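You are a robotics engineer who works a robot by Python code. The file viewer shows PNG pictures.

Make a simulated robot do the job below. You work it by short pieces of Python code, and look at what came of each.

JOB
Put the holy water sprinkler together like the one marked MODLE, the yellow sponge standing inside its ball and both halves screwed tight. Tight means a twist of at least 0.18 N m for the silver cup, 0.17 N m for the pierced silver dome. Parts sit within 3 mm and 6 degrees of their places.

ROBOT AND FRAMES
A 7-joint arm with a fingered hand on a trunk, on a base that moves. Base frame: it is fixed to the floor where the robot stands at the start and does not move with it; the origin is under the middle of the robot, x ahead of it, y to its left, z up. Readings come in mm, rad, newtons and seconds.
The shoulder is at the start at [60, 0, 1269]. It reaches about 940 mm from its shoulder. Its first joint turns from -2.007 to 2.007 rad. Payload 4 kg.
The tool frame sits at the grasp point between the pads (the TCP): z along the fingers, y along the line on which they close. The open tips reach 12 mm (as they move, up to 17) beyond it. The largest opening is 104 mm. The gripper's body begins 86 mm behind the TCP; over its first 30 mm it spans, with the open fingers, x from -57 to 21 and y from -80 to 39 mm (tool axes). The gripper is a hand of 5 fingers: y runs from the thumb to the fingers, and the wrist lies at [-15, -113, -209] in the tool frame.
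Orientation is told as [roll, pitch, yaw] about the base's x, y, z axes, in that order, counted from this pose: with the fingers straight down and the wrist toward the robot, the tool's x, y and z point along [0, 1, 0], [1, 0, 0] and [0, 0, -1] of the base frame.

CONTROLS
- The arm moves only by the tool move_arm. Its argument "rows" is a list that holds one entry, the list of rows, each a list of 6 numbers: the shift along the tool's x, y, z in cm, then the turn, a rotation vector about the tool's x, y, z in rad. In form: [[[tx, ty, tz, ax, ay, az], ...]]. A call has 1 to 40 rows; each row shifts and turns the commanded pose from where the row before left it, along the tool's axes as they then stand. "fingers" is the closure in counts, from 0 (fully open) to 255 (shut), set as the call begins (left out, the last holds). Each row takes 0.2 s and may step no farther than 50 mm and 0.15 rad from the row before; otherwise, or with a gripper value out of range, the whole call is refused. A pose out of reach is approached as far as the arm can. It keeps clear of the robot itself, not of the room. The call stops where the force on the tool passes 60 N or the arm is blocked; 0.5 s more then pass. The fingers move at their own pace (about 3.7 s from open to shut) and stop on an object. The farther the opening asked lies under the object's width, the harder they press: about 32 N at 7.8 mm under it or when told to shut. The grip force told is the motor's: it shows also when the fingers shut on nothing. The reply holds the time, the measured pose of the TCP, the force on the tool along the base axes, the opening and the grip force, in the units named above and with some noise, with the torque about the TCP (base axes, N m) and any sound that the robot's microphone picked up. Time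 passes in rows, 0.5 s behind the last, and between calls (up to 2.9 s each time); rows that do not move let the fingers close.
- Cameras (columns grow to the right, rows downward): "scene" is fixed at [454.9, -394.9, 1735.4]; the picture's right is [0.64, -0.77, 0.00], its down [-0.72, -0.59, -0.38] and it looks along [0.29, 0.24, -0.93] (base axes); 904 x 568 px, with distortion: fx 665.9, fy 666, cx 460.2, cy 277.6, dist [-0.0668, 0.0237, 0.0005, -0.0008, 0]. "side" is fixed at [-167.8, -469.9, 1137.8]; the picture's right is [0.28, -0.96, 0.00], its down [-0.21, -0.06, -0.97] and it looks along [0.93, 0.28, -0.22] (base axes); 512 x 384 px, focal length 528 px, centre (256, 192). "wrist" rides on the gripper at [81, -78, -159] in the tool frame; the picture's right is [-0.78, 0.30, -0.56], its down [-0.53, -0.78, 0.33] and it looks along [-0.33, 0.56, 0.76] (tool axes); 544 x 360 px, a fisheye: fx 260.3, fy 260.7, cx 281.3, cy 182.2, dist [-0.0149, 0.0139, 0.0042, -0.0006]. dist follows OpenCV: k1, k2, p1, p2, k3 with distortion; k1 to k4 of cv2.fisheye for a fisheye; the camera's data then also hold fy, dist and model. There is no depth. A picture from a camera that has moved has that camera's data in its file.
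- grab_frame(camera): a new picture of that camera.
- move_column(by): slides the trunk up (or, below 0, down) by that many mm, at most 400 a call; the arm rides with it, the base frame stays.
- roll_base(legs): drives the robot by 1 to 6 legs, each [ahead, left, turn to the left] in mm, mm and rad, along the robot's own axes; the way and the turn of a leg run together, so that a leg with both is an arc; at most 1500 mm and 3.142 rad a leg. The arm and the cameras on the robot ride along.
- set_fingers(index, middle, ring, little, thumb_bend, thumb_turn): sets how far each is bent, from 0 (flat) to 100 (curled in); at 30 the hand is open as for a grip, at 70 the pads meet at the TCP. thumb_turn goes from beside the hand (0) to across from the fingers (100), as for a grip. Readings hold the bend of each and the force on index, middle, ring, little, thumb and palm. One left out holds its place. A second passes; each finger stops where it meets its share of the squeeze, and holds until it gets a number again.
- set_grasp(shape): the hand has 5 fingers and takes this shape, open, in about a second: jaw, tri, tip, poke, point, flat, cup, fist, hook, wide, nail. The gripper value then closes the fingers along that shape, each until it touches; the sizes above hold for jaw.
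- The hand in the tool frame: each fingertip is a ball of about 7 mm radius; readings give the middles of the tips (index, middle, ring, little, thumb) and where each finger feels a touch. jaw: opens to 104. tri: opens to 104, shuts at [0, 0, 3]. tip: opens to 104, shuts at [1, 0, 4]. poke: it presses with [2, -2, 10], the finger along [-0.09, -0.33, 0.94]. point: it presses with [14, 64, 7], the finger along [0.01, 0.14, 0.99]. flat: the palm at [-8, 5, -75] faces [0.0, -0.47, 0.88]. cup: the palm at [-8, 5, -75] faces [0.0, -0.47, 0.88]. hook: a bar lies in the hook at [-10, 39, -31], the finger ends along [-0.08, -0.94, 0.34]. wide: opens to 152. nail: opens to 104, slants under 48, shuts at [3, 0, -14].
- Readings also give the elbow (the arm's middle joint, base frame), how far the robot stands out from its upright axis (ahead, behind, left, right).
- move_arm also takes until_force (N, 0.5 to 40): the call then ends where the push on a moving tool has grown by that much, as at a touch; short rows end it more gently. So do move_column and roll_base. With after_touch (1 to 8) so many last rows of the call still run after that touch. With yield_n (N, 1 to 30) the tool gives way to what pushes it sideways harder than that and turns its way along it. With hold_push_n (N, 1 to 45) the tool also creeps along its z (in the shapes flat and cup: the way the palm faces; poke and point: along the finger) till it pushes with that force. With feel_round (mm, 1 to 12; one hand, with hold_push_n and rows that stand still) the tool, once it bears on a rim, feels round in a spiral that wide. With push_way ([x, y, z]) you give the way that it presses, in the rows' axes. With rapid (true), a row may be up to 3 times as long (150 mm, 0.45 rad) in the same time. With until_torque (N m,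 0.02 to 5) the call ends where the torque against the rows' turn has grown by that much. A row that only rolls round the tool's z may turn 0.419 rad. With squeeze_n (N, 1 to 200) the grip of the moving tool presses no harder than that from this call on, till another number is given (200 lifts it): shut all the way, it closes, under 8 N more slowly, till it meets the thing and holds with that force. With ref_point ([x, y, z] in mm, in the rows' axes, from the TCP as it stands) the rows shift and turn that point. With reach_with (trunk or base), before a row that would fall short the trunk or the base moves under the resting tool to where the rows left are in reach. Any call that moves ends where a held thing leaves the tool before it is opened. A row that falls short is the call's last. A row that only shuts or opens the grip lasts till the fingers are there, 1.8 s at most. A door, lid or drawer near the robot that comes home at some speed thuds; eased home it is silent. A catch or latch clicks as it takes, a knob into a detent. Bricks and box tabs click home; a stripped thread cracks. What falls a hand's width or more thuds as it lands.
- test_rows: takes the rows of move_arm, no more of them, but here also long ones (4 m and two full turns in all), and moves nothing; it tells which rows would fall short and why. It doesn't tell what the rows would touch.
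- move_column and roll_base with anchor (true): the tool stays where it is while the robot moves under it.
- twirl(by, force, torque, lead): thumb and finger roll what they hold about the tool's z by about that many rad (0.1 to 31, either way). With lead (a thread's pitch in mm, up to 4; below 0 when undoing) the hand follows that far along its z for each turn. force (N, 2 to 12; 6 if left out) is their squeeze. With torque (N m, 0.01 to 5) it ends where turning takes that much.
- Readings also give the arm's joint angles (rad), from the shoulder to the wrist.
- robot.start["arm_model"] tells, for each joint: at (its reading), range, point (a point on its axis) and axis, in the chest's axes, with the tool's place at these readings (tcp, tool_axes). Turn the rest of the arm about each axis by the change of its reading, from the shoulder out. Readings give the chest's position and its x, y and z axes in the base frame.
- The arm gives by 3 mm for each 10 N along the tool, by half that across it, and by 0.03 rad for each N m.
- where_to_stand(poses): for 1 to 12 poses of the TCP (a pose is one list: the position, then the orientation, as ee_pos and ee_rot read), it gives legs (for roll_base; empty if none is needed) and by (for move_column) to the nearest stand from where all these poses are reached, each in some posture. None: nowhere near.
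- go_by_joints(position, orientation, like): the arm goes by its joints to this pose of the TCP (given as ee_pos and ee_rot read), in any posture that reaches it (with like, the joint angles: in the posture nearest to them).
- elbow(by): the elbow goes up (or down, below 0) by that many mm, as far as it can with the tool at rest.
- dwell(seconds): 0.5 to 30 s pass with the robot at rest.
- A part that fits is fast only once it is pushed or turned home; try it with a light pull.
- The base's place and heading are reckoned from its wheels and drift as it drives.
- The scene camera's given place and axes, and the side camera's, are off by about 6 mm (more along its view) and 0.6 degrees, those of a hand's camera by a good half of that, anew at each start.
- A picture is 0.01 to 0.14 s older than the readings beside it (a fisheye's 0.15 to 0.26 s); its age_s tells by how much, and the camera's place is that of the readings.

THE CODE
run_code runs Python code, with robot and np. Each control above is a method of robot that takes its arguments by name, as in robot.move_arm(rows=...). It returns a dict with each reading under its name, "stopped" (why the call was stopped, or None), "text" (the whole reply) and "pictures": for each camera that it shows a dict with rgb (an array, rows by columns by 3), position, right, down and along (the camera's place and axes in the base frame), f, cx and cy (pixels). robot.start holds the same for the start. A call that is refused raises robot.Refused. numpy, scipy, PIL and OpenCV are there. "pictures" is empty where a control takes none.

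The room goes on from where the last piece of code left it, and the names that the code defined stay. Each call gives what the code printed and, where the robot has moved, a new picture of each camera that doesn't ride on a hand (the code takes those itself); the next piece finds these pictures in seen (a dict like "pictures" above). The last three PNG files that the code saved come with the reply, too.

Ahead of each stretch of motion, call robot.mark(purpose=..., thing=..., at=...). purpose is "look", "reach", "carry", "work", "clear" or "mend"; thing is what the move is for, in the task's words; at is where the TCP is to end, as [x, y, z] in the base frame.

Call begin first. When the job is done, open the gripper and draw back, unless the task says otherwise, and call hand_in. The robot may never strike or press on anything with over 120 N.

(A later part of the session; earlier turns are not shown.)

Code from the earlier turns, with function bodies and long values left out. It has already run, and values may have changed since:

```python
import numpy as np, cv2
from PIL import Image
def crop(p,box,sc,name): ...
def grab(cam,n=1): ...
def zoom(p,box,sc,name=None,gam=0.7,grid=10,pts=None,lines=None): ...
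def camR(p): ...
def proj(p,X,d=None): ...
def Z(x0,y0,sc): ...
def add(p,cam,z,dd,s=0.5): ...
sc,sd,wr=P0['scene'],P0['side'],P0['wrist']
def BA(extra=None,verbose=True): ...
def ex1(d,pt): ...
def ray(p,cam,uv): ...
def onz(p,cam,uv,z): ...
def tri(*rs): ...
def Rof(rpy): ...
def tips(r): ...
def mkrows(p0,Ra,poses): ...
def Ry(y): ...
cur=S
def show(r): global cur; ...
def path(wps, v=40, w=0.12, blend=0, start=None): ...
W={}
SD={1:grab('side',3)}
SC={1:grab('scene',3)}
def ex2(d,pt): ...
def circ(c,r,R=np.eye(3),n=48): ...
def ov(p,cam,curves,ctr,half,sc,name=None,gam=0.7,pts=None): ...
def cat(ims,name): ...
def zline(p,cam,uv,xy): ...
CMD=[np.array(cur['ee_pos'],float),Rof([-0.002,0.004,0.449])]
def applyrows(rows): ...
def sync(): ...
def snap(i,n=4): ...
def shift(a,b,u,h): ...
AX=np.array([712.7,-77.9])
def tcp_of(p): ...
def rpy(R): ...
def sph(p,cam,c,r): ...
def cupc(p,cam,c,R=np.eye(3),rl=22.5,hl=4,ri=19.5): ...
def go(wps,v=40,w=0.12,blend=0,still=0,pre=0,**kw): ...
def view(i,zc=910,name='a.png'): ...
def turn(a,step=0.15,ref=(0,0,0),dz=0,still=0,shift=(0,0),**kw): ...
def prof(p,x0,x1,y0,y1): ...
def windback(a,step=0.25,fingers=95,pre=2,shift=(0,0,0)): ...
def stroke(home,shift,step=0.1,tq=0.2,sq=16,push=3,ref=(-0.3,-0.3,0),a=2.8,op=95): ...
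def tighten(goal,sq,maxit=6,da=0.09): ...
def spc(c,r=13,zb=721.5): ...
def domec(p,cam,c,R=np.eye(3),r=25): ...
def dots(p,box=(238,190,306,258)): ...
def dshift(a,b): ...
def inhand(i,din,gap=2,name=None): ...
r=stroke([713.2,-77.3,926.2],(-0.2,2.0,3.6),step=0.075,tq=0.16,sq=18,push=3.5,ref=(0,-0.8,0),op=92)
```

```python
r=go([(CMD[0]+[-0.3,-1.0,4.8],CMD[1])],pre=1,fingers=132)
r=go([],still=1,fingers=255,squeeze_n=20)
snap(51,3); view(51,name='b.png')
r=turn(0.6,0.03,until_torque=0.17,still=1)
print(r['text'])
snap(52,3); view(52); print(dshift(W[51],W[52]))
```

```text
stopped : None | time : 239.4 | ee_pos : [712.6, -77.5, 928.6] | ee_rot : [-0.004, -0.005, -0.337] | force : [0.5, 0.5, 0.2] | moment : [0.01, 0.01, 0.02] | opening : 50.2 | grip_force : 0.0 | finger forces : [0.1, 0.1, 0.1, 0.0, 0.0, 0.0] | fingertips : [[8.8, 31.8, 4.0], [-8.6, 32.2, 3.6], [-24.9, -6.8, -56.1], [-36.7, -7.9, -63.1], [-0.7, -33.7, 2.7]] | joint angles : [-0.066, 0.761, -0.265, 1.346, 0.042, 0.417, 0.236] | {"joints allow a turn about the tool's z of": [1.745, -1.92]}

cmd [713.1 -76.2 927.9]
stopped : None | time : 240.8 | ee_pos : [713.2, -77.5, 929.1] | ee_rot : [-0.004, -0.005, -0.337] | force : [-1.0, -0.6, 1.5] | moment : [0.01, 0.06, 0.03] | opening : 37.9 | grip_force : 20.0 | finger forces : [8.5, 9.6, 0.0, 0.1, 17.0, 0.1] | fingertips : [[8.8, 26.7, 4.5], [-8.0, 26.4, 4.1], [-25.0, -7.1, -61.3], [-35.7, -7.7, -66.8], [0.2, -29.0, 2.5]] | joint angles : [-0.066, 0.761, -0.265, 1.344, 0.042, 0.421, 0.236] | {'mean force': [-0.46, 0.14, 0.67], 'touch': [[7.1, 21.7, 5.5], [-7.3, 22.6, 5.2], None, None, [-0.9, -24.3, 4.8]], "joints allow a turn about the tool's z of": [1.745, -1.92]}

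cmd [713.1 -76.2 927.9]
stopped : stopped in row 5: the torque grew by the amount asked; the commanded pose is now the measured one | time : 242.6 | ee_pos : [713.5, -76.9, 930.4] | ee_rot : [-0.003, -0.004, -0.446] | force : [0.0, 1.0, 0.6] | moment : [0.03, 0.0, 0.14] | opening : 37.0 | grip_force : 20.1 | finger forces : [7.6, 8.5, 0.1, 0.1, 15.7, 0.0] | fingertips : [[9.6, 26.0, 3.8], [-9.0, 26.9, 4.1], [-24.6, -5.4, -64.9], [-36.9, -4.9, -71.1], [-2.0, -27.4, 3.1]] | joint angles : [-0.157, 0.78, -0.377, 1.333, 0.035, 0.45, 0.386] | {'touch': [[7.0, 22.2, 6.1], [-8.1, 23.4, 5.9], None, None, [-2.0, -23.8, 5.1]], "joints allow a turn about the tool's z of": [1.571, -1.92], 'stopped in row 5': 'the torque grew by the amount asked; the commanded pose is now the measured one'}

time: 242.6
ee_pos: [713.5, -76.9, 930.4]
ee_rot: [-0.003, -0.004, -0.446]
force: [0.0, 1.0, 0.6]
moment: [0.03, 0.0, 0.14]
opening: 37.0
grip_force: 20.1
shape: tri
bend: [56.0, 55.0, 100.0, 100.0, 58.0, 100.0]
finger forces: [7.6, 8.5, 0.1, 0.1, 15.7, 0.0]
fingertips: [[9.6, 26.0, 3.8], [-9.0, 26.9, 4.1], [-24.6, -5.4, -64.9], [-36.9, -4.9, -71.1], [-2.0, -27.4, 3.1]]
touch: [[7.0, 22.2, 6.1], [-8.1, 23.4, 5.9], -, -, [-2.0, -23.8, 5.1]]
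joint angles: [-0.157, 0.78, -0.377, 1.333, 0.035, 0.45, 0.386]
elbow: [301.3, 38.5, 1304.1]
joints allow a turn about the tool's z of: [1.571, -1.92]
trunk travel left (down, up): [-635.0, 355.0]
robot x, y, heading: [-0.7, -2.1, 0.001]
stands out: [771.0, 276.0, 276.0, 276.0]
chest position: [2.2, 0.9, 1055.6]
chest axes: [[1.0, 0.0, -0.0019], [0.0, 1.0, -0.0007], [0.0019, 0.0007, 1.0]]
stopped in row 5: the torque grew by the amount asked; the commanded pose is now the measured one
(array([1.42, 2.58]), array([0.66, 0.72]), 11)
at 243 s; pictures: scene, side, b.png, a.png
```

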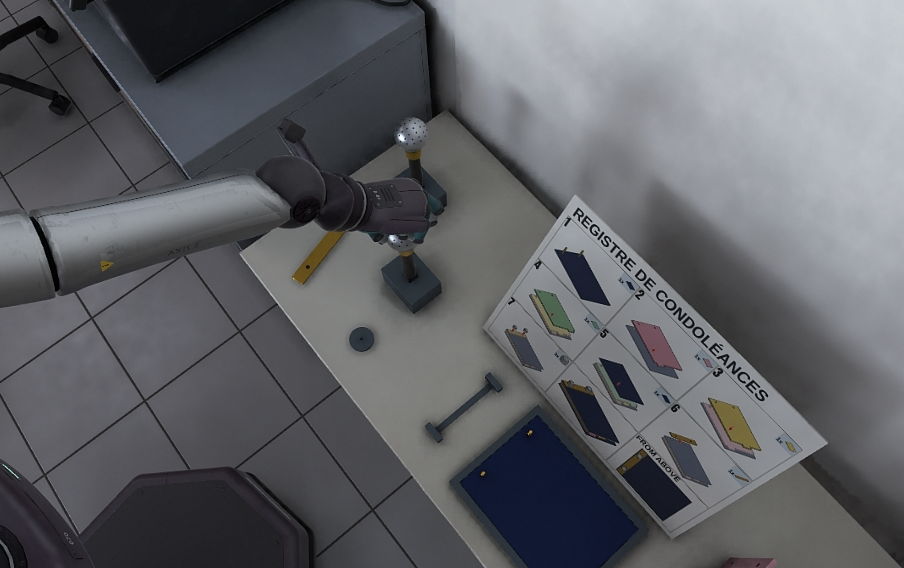

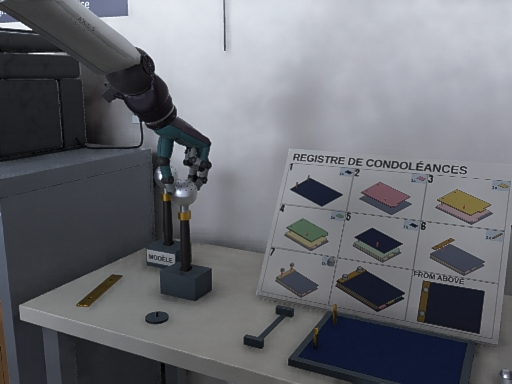

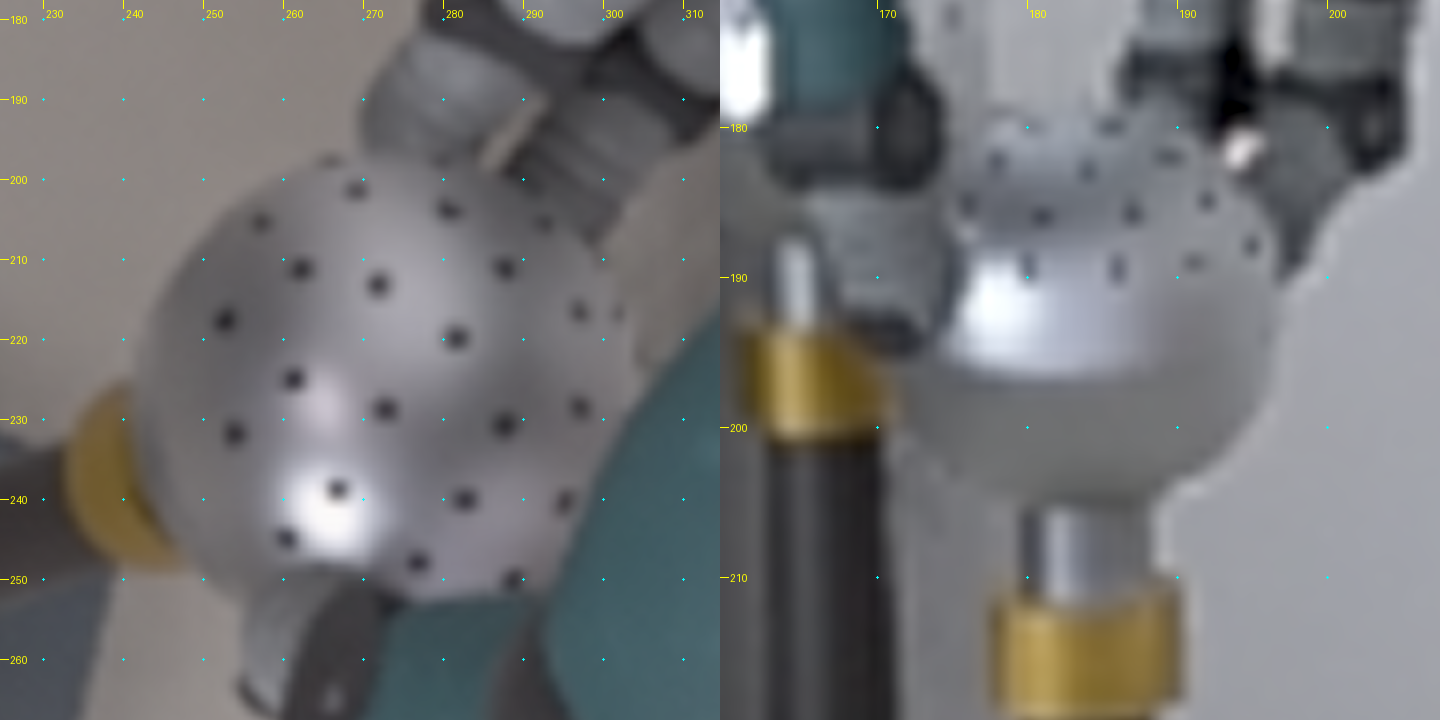

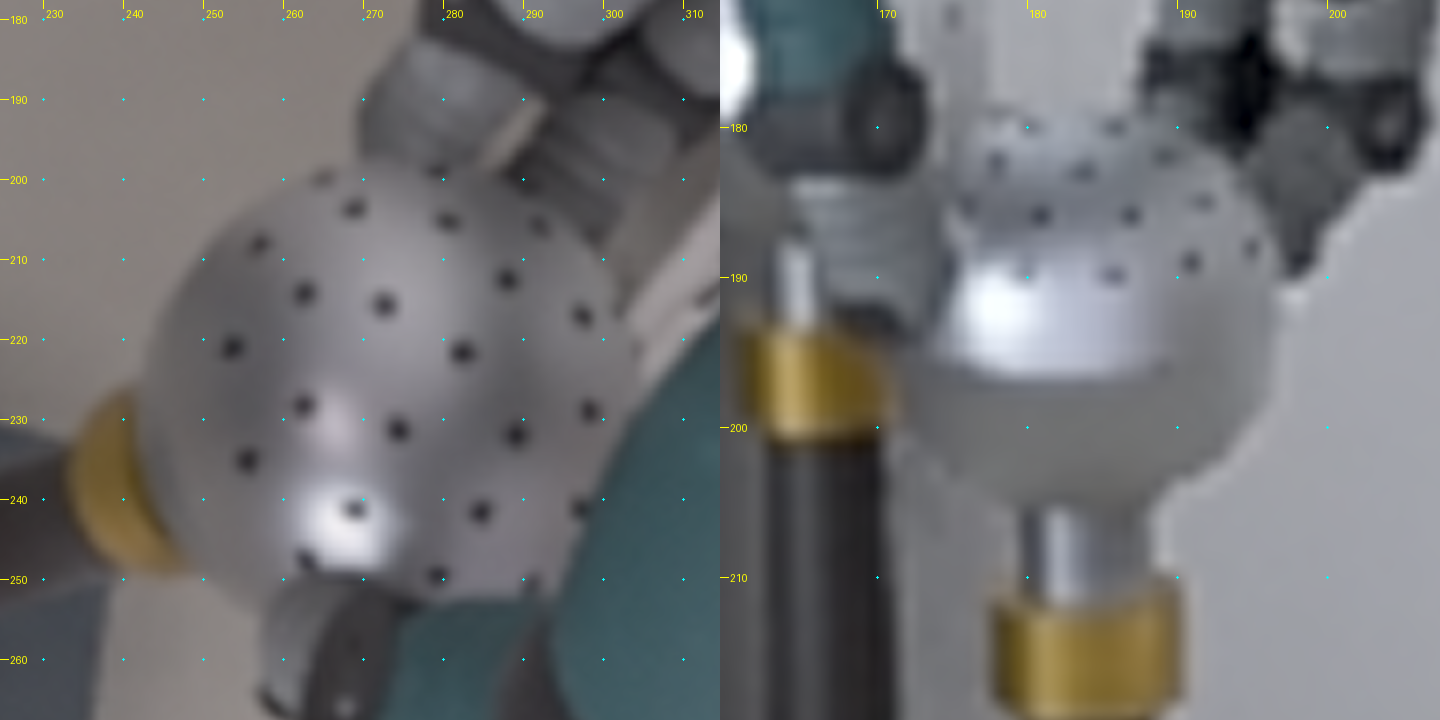

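```python
for k in range(4):
    m0=cur['moment'][2]
    r=turn(0.09,0.03,until_torque=float(max(0.1,0.33-m0)),squeeze_n=22,hold_push_n=6,still=1)
    print('>>> yaw',r['ee_rot'][2],'Mz',r['moment'][2])
    if r['stopped'] or r['moment'][2]>=0.265 or r['moment'][2]<m0-0.06: break
snap(53,3); view(53); print(dshift(W[52],W[53]))
```

```text
stopped : None | time : 244.1 | ee_pos : [713.8, -76.8, 930.7] | ee_rot : [-0.003, -0.011, -0.532] | force : [0.2, 2.7, 5.1] | moment : [0.0, 0.09, 0.2] | opening : 36.1 | grip_force : 22.0 | finger forces : [8.7, 9.5, 0.1, 0.0, 19.0, 0.0] | fingertips : [[9.6, 26.0, 3.8], [-10.1, 26.9, 4.3], [-24.6, -5.4, -64.9], [-36.9, -4.9, -71.1], [-1.2, -26.8, 3.0]] | joint angles : [-0.222, 0.805, -0.461, 1.319, 0.03, 0.482, 0.501] | {'touch': [[7.8, 21.4, 6.8], [-8.5, 22.8, 5.8], None, None, [-1.3, -23.3, 4.9]], "joints allow a turn about the tool's z of": [1.396, -2.094]}

>>> yaw -0.532 Mz 0.2
stopped : None | time : 245.4 | ee_pos : [714.3, -75.7, 929.4] | ee_rot : [0.0, -0.006, -0.617] | force : [-0.4, 0.9, 6.4] | moment : [0.06, 0.05, 0.31] | opening : 35.8 | grip_force : 21.5 | finger forces : [8.8, 9.7, 0.0, 0.0, 18.7, 0.1] | fingertips : [[9.6, 26.0, 3.8], [-10.1, 26.9, 4.3], [-24.6, -5.4, -64.9], [-36.9, -4.9, -71.1], [-1.2, -26.8, 3.0]] | joint angles : [-0.269, 0.831, -0.524, 1.299, 0.031, 0.527, 0.6] | {'touch': [[7.7, 21.1, 5.5], [-9.0, 23.7, 6.0], None, None, [-1.8, -22.7, 4.9]], "joints allow a turn about the tool's z of": [1.396, -2.094]}

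>>> yaw -0.617 Mz 0.31
(array([-0.19,  0.61]), array([0.43, 0.43]), 11)
at 245 s; pictures: scene, side, a.png
```

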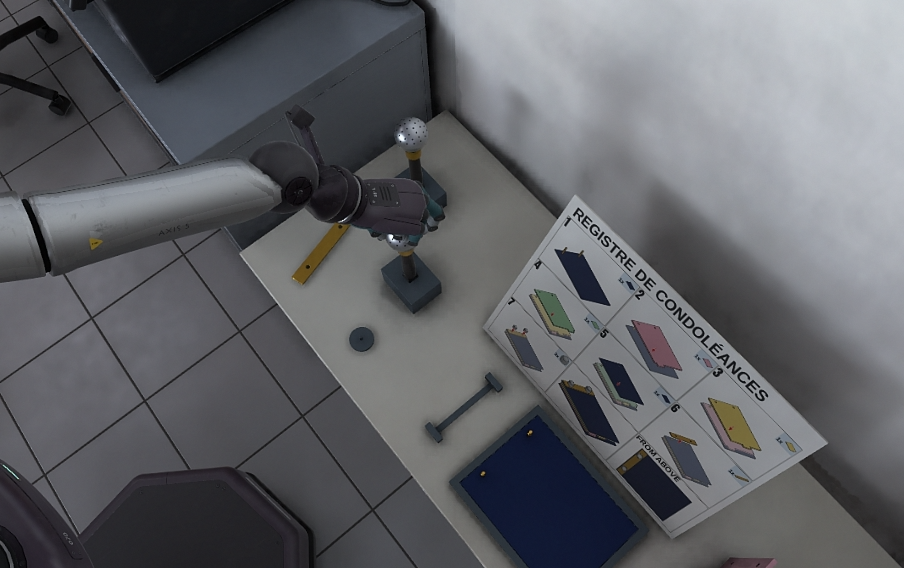

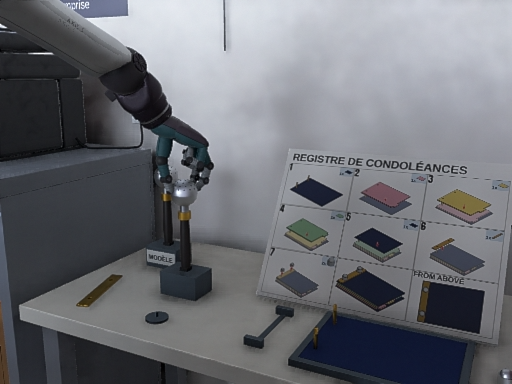

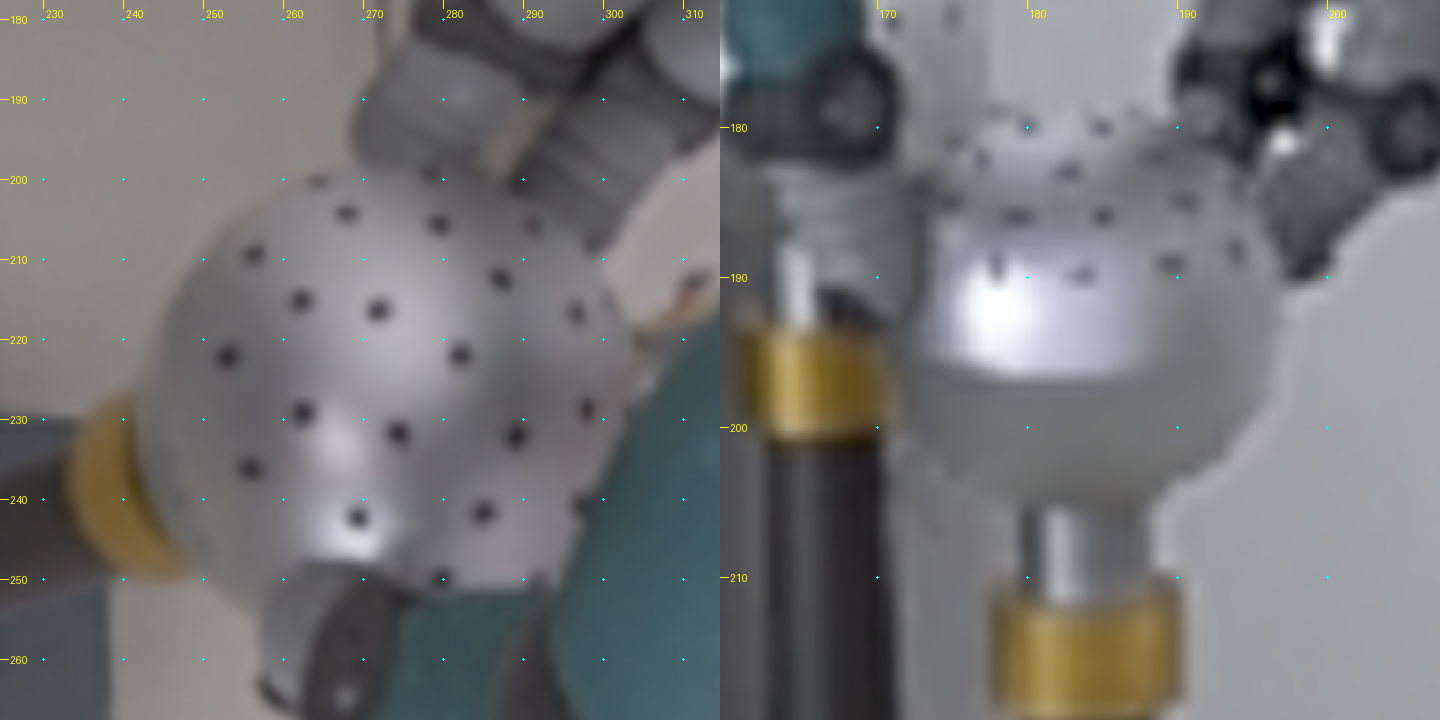

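```python
r=show(robot.dwell(seconds=0.5))
if r['moment'][2]>0.21:
    robot.mark(purpose='clear',thing='holy water sprinkler',at=[570,-150,1040])
    r=go([([713.5,-76.5,985],-0.6),([570,-150,1040],-0.1)],v=28,blend=0.7,pre=1,fingers=70)
    snap(54,6)
    ctr=np.r_[AX,890]
    cat([zoom(SD[54],(140,155,215,305),6),zoom(SC[54],(370,105,460,320),4.2),ov(W[54],'wrist',[],ctr,60,5)],'a.png')
    df=np.abs(SC[54]['f32']/SC[54]['f32'].mean()-sc['f32']/sc['f32'].mean()).mean(2)
    Image.fromarray(np.clip(df*400,0,255).astype(np.uint8)).save('b.png')
    for nm,u,h_ in [('model',(411,134),22),('model stand',(420,205),22),('stand',(420,297),18),('bar',(323,247),36),('sheet',(660,350),60),('rack',(463,408),40)]:
        try: print(nm,shift(sc,SC[54],u,h_))
        except Exception as ex: print(nm,'hidden')
```

```text
stopped : None | time : 245.9 | ee_pos : [714.3, -75.7, 929.4] | ee_rot : [-0.001, -0.006, -0.617] | force : [-0.9, 2.0, 5.8] | moment : [0.01, 0.05, 0.3] | opening : 35.8 | grip_force : 22.4 | finger forces : [8.9, 9.4, 0.0, 0.0, 18.9, 0.0] | fingertips : [[9.6, 26.0, 3.8], [-10.1, 26.9, 4.3], [-24.6, -5.4, -64.9], [-36.9, -4.9, -71.1], [-1.2, -26.8, 3.0]] | joint angles : [-0.269, 0.831, -0.524, 1.297, 0.031, 0.527, 0.6] | {'mean force': [0.17, 1.09, 6.41], 'touch': [[8.2, 20.5, 5.4], [-9.1, 22.8, 5.8], None, None, [-0.2, -23.5, 5.1]]}

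stopped : None | time : 250.2 | ee_pos : [567.3, -151.7, 1036.7] | ee_rot : [-0.006, -0.003, -0.114] | force : [-0.1, 0.5, -0.7] | moment : [-0.01, -0.04, -0.01] | opening : 76.0 | grip_force : 0.0 | finger forces : [0.1, 0.1, 0.0, 0.1, 0.0, 0.0] | fingertips : [[7.8, 44.6, 4.3], [-8.5, 45.7, 2.7], [-25.0, -7.0, -56.3], [-36.5, -7.9, -61.8], [0.4, -46.0, 3.4]] | joint angles : [0.34, 0.291, -0.037, 1.702, 0.323, 0.534, -0.485] | {"joints allow a turn about the tool's z of": [2.618, -2.269]}

cmd [ 570. -150. 1040.]
model (array([-0.  , -0.02], dtype=float32), 0.999)
model stand (array([ 0.02, -0.19], dtype=float32), 0.895)
stand (array([0.06, 0.01], dtype=float32), 0.983)
bar (array([ 20.34, -26.15], dtype=float32), 0.893)
sheet (array([ 0.  , -0.01], dtype=float32), 0.993)
rack (array([-0.14,  0.05], dtype=float32), 0.843)
at 250 s; pictures: scene, side, a.png, b.png
```

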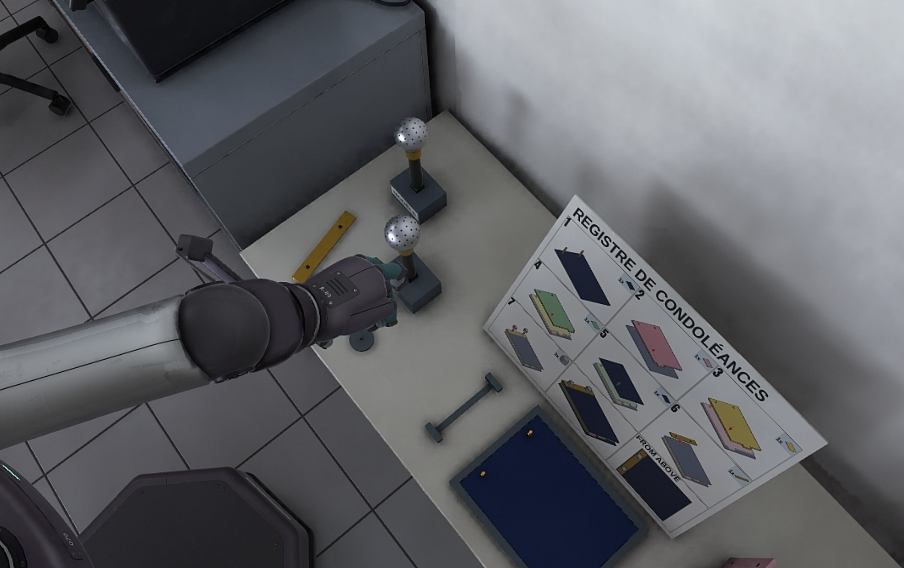

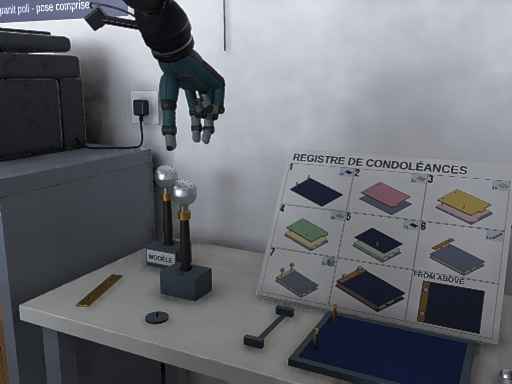

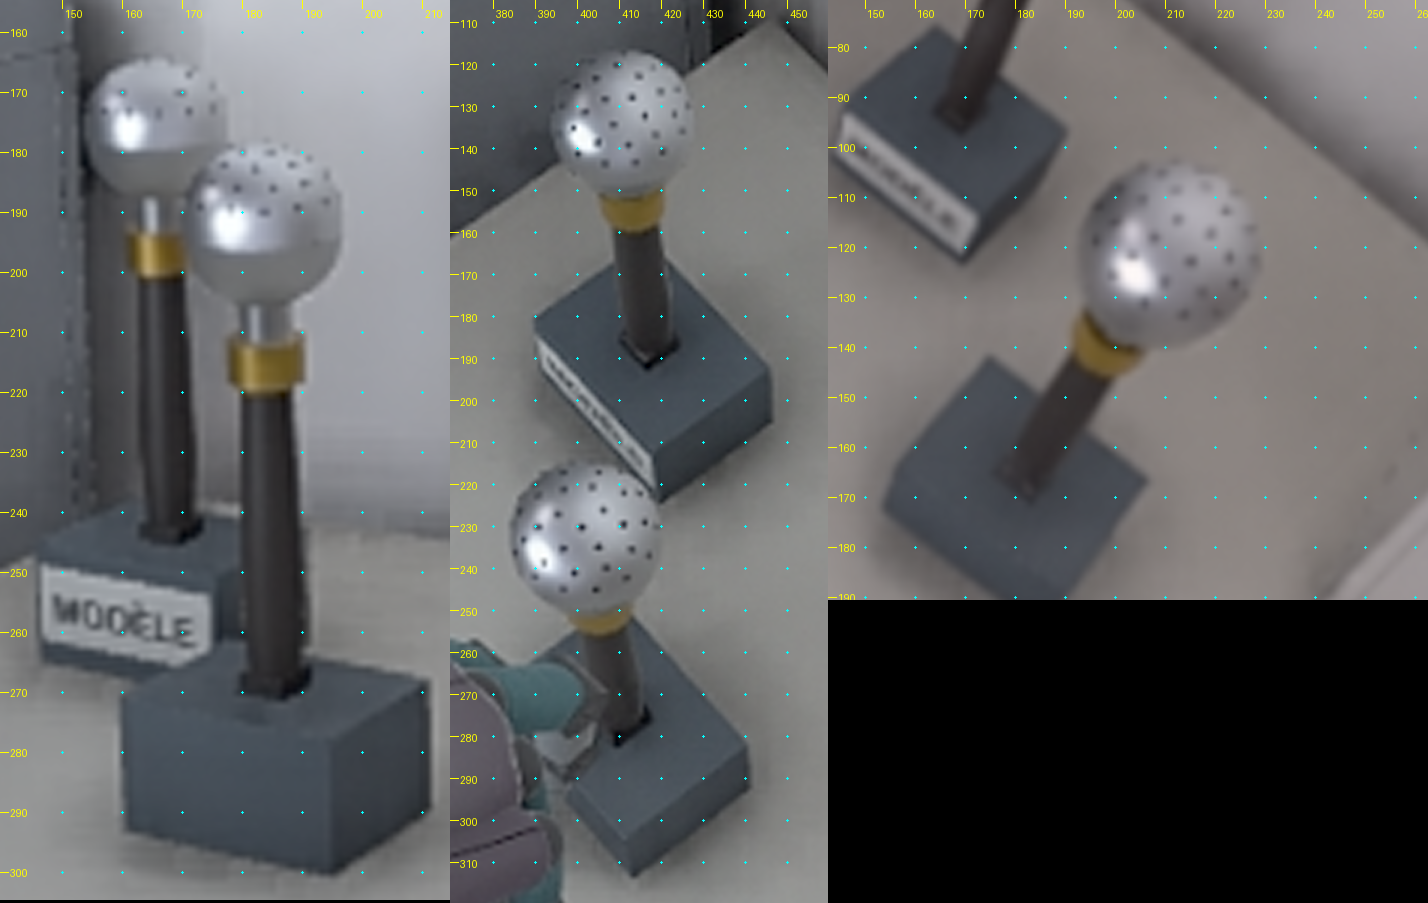

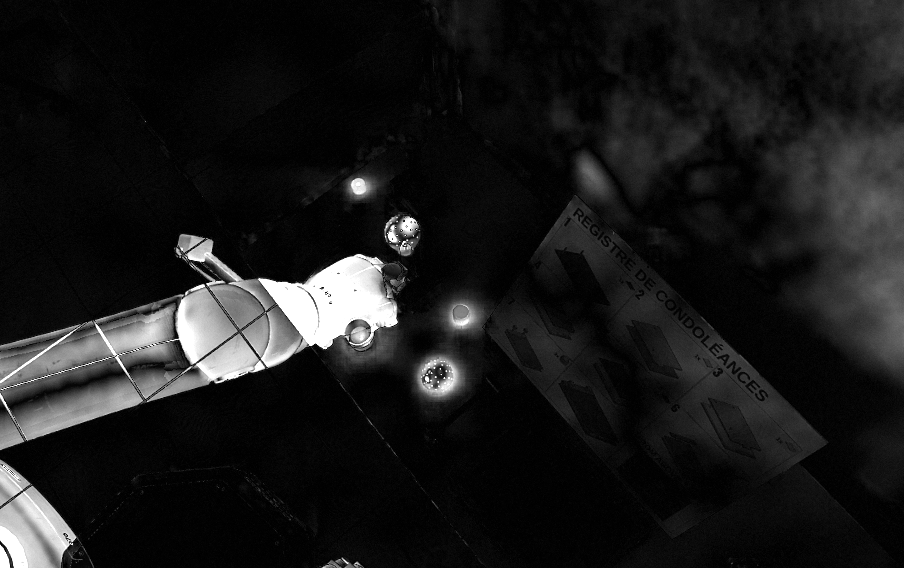

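Request:
hand_in()

```text
Handed in.
```

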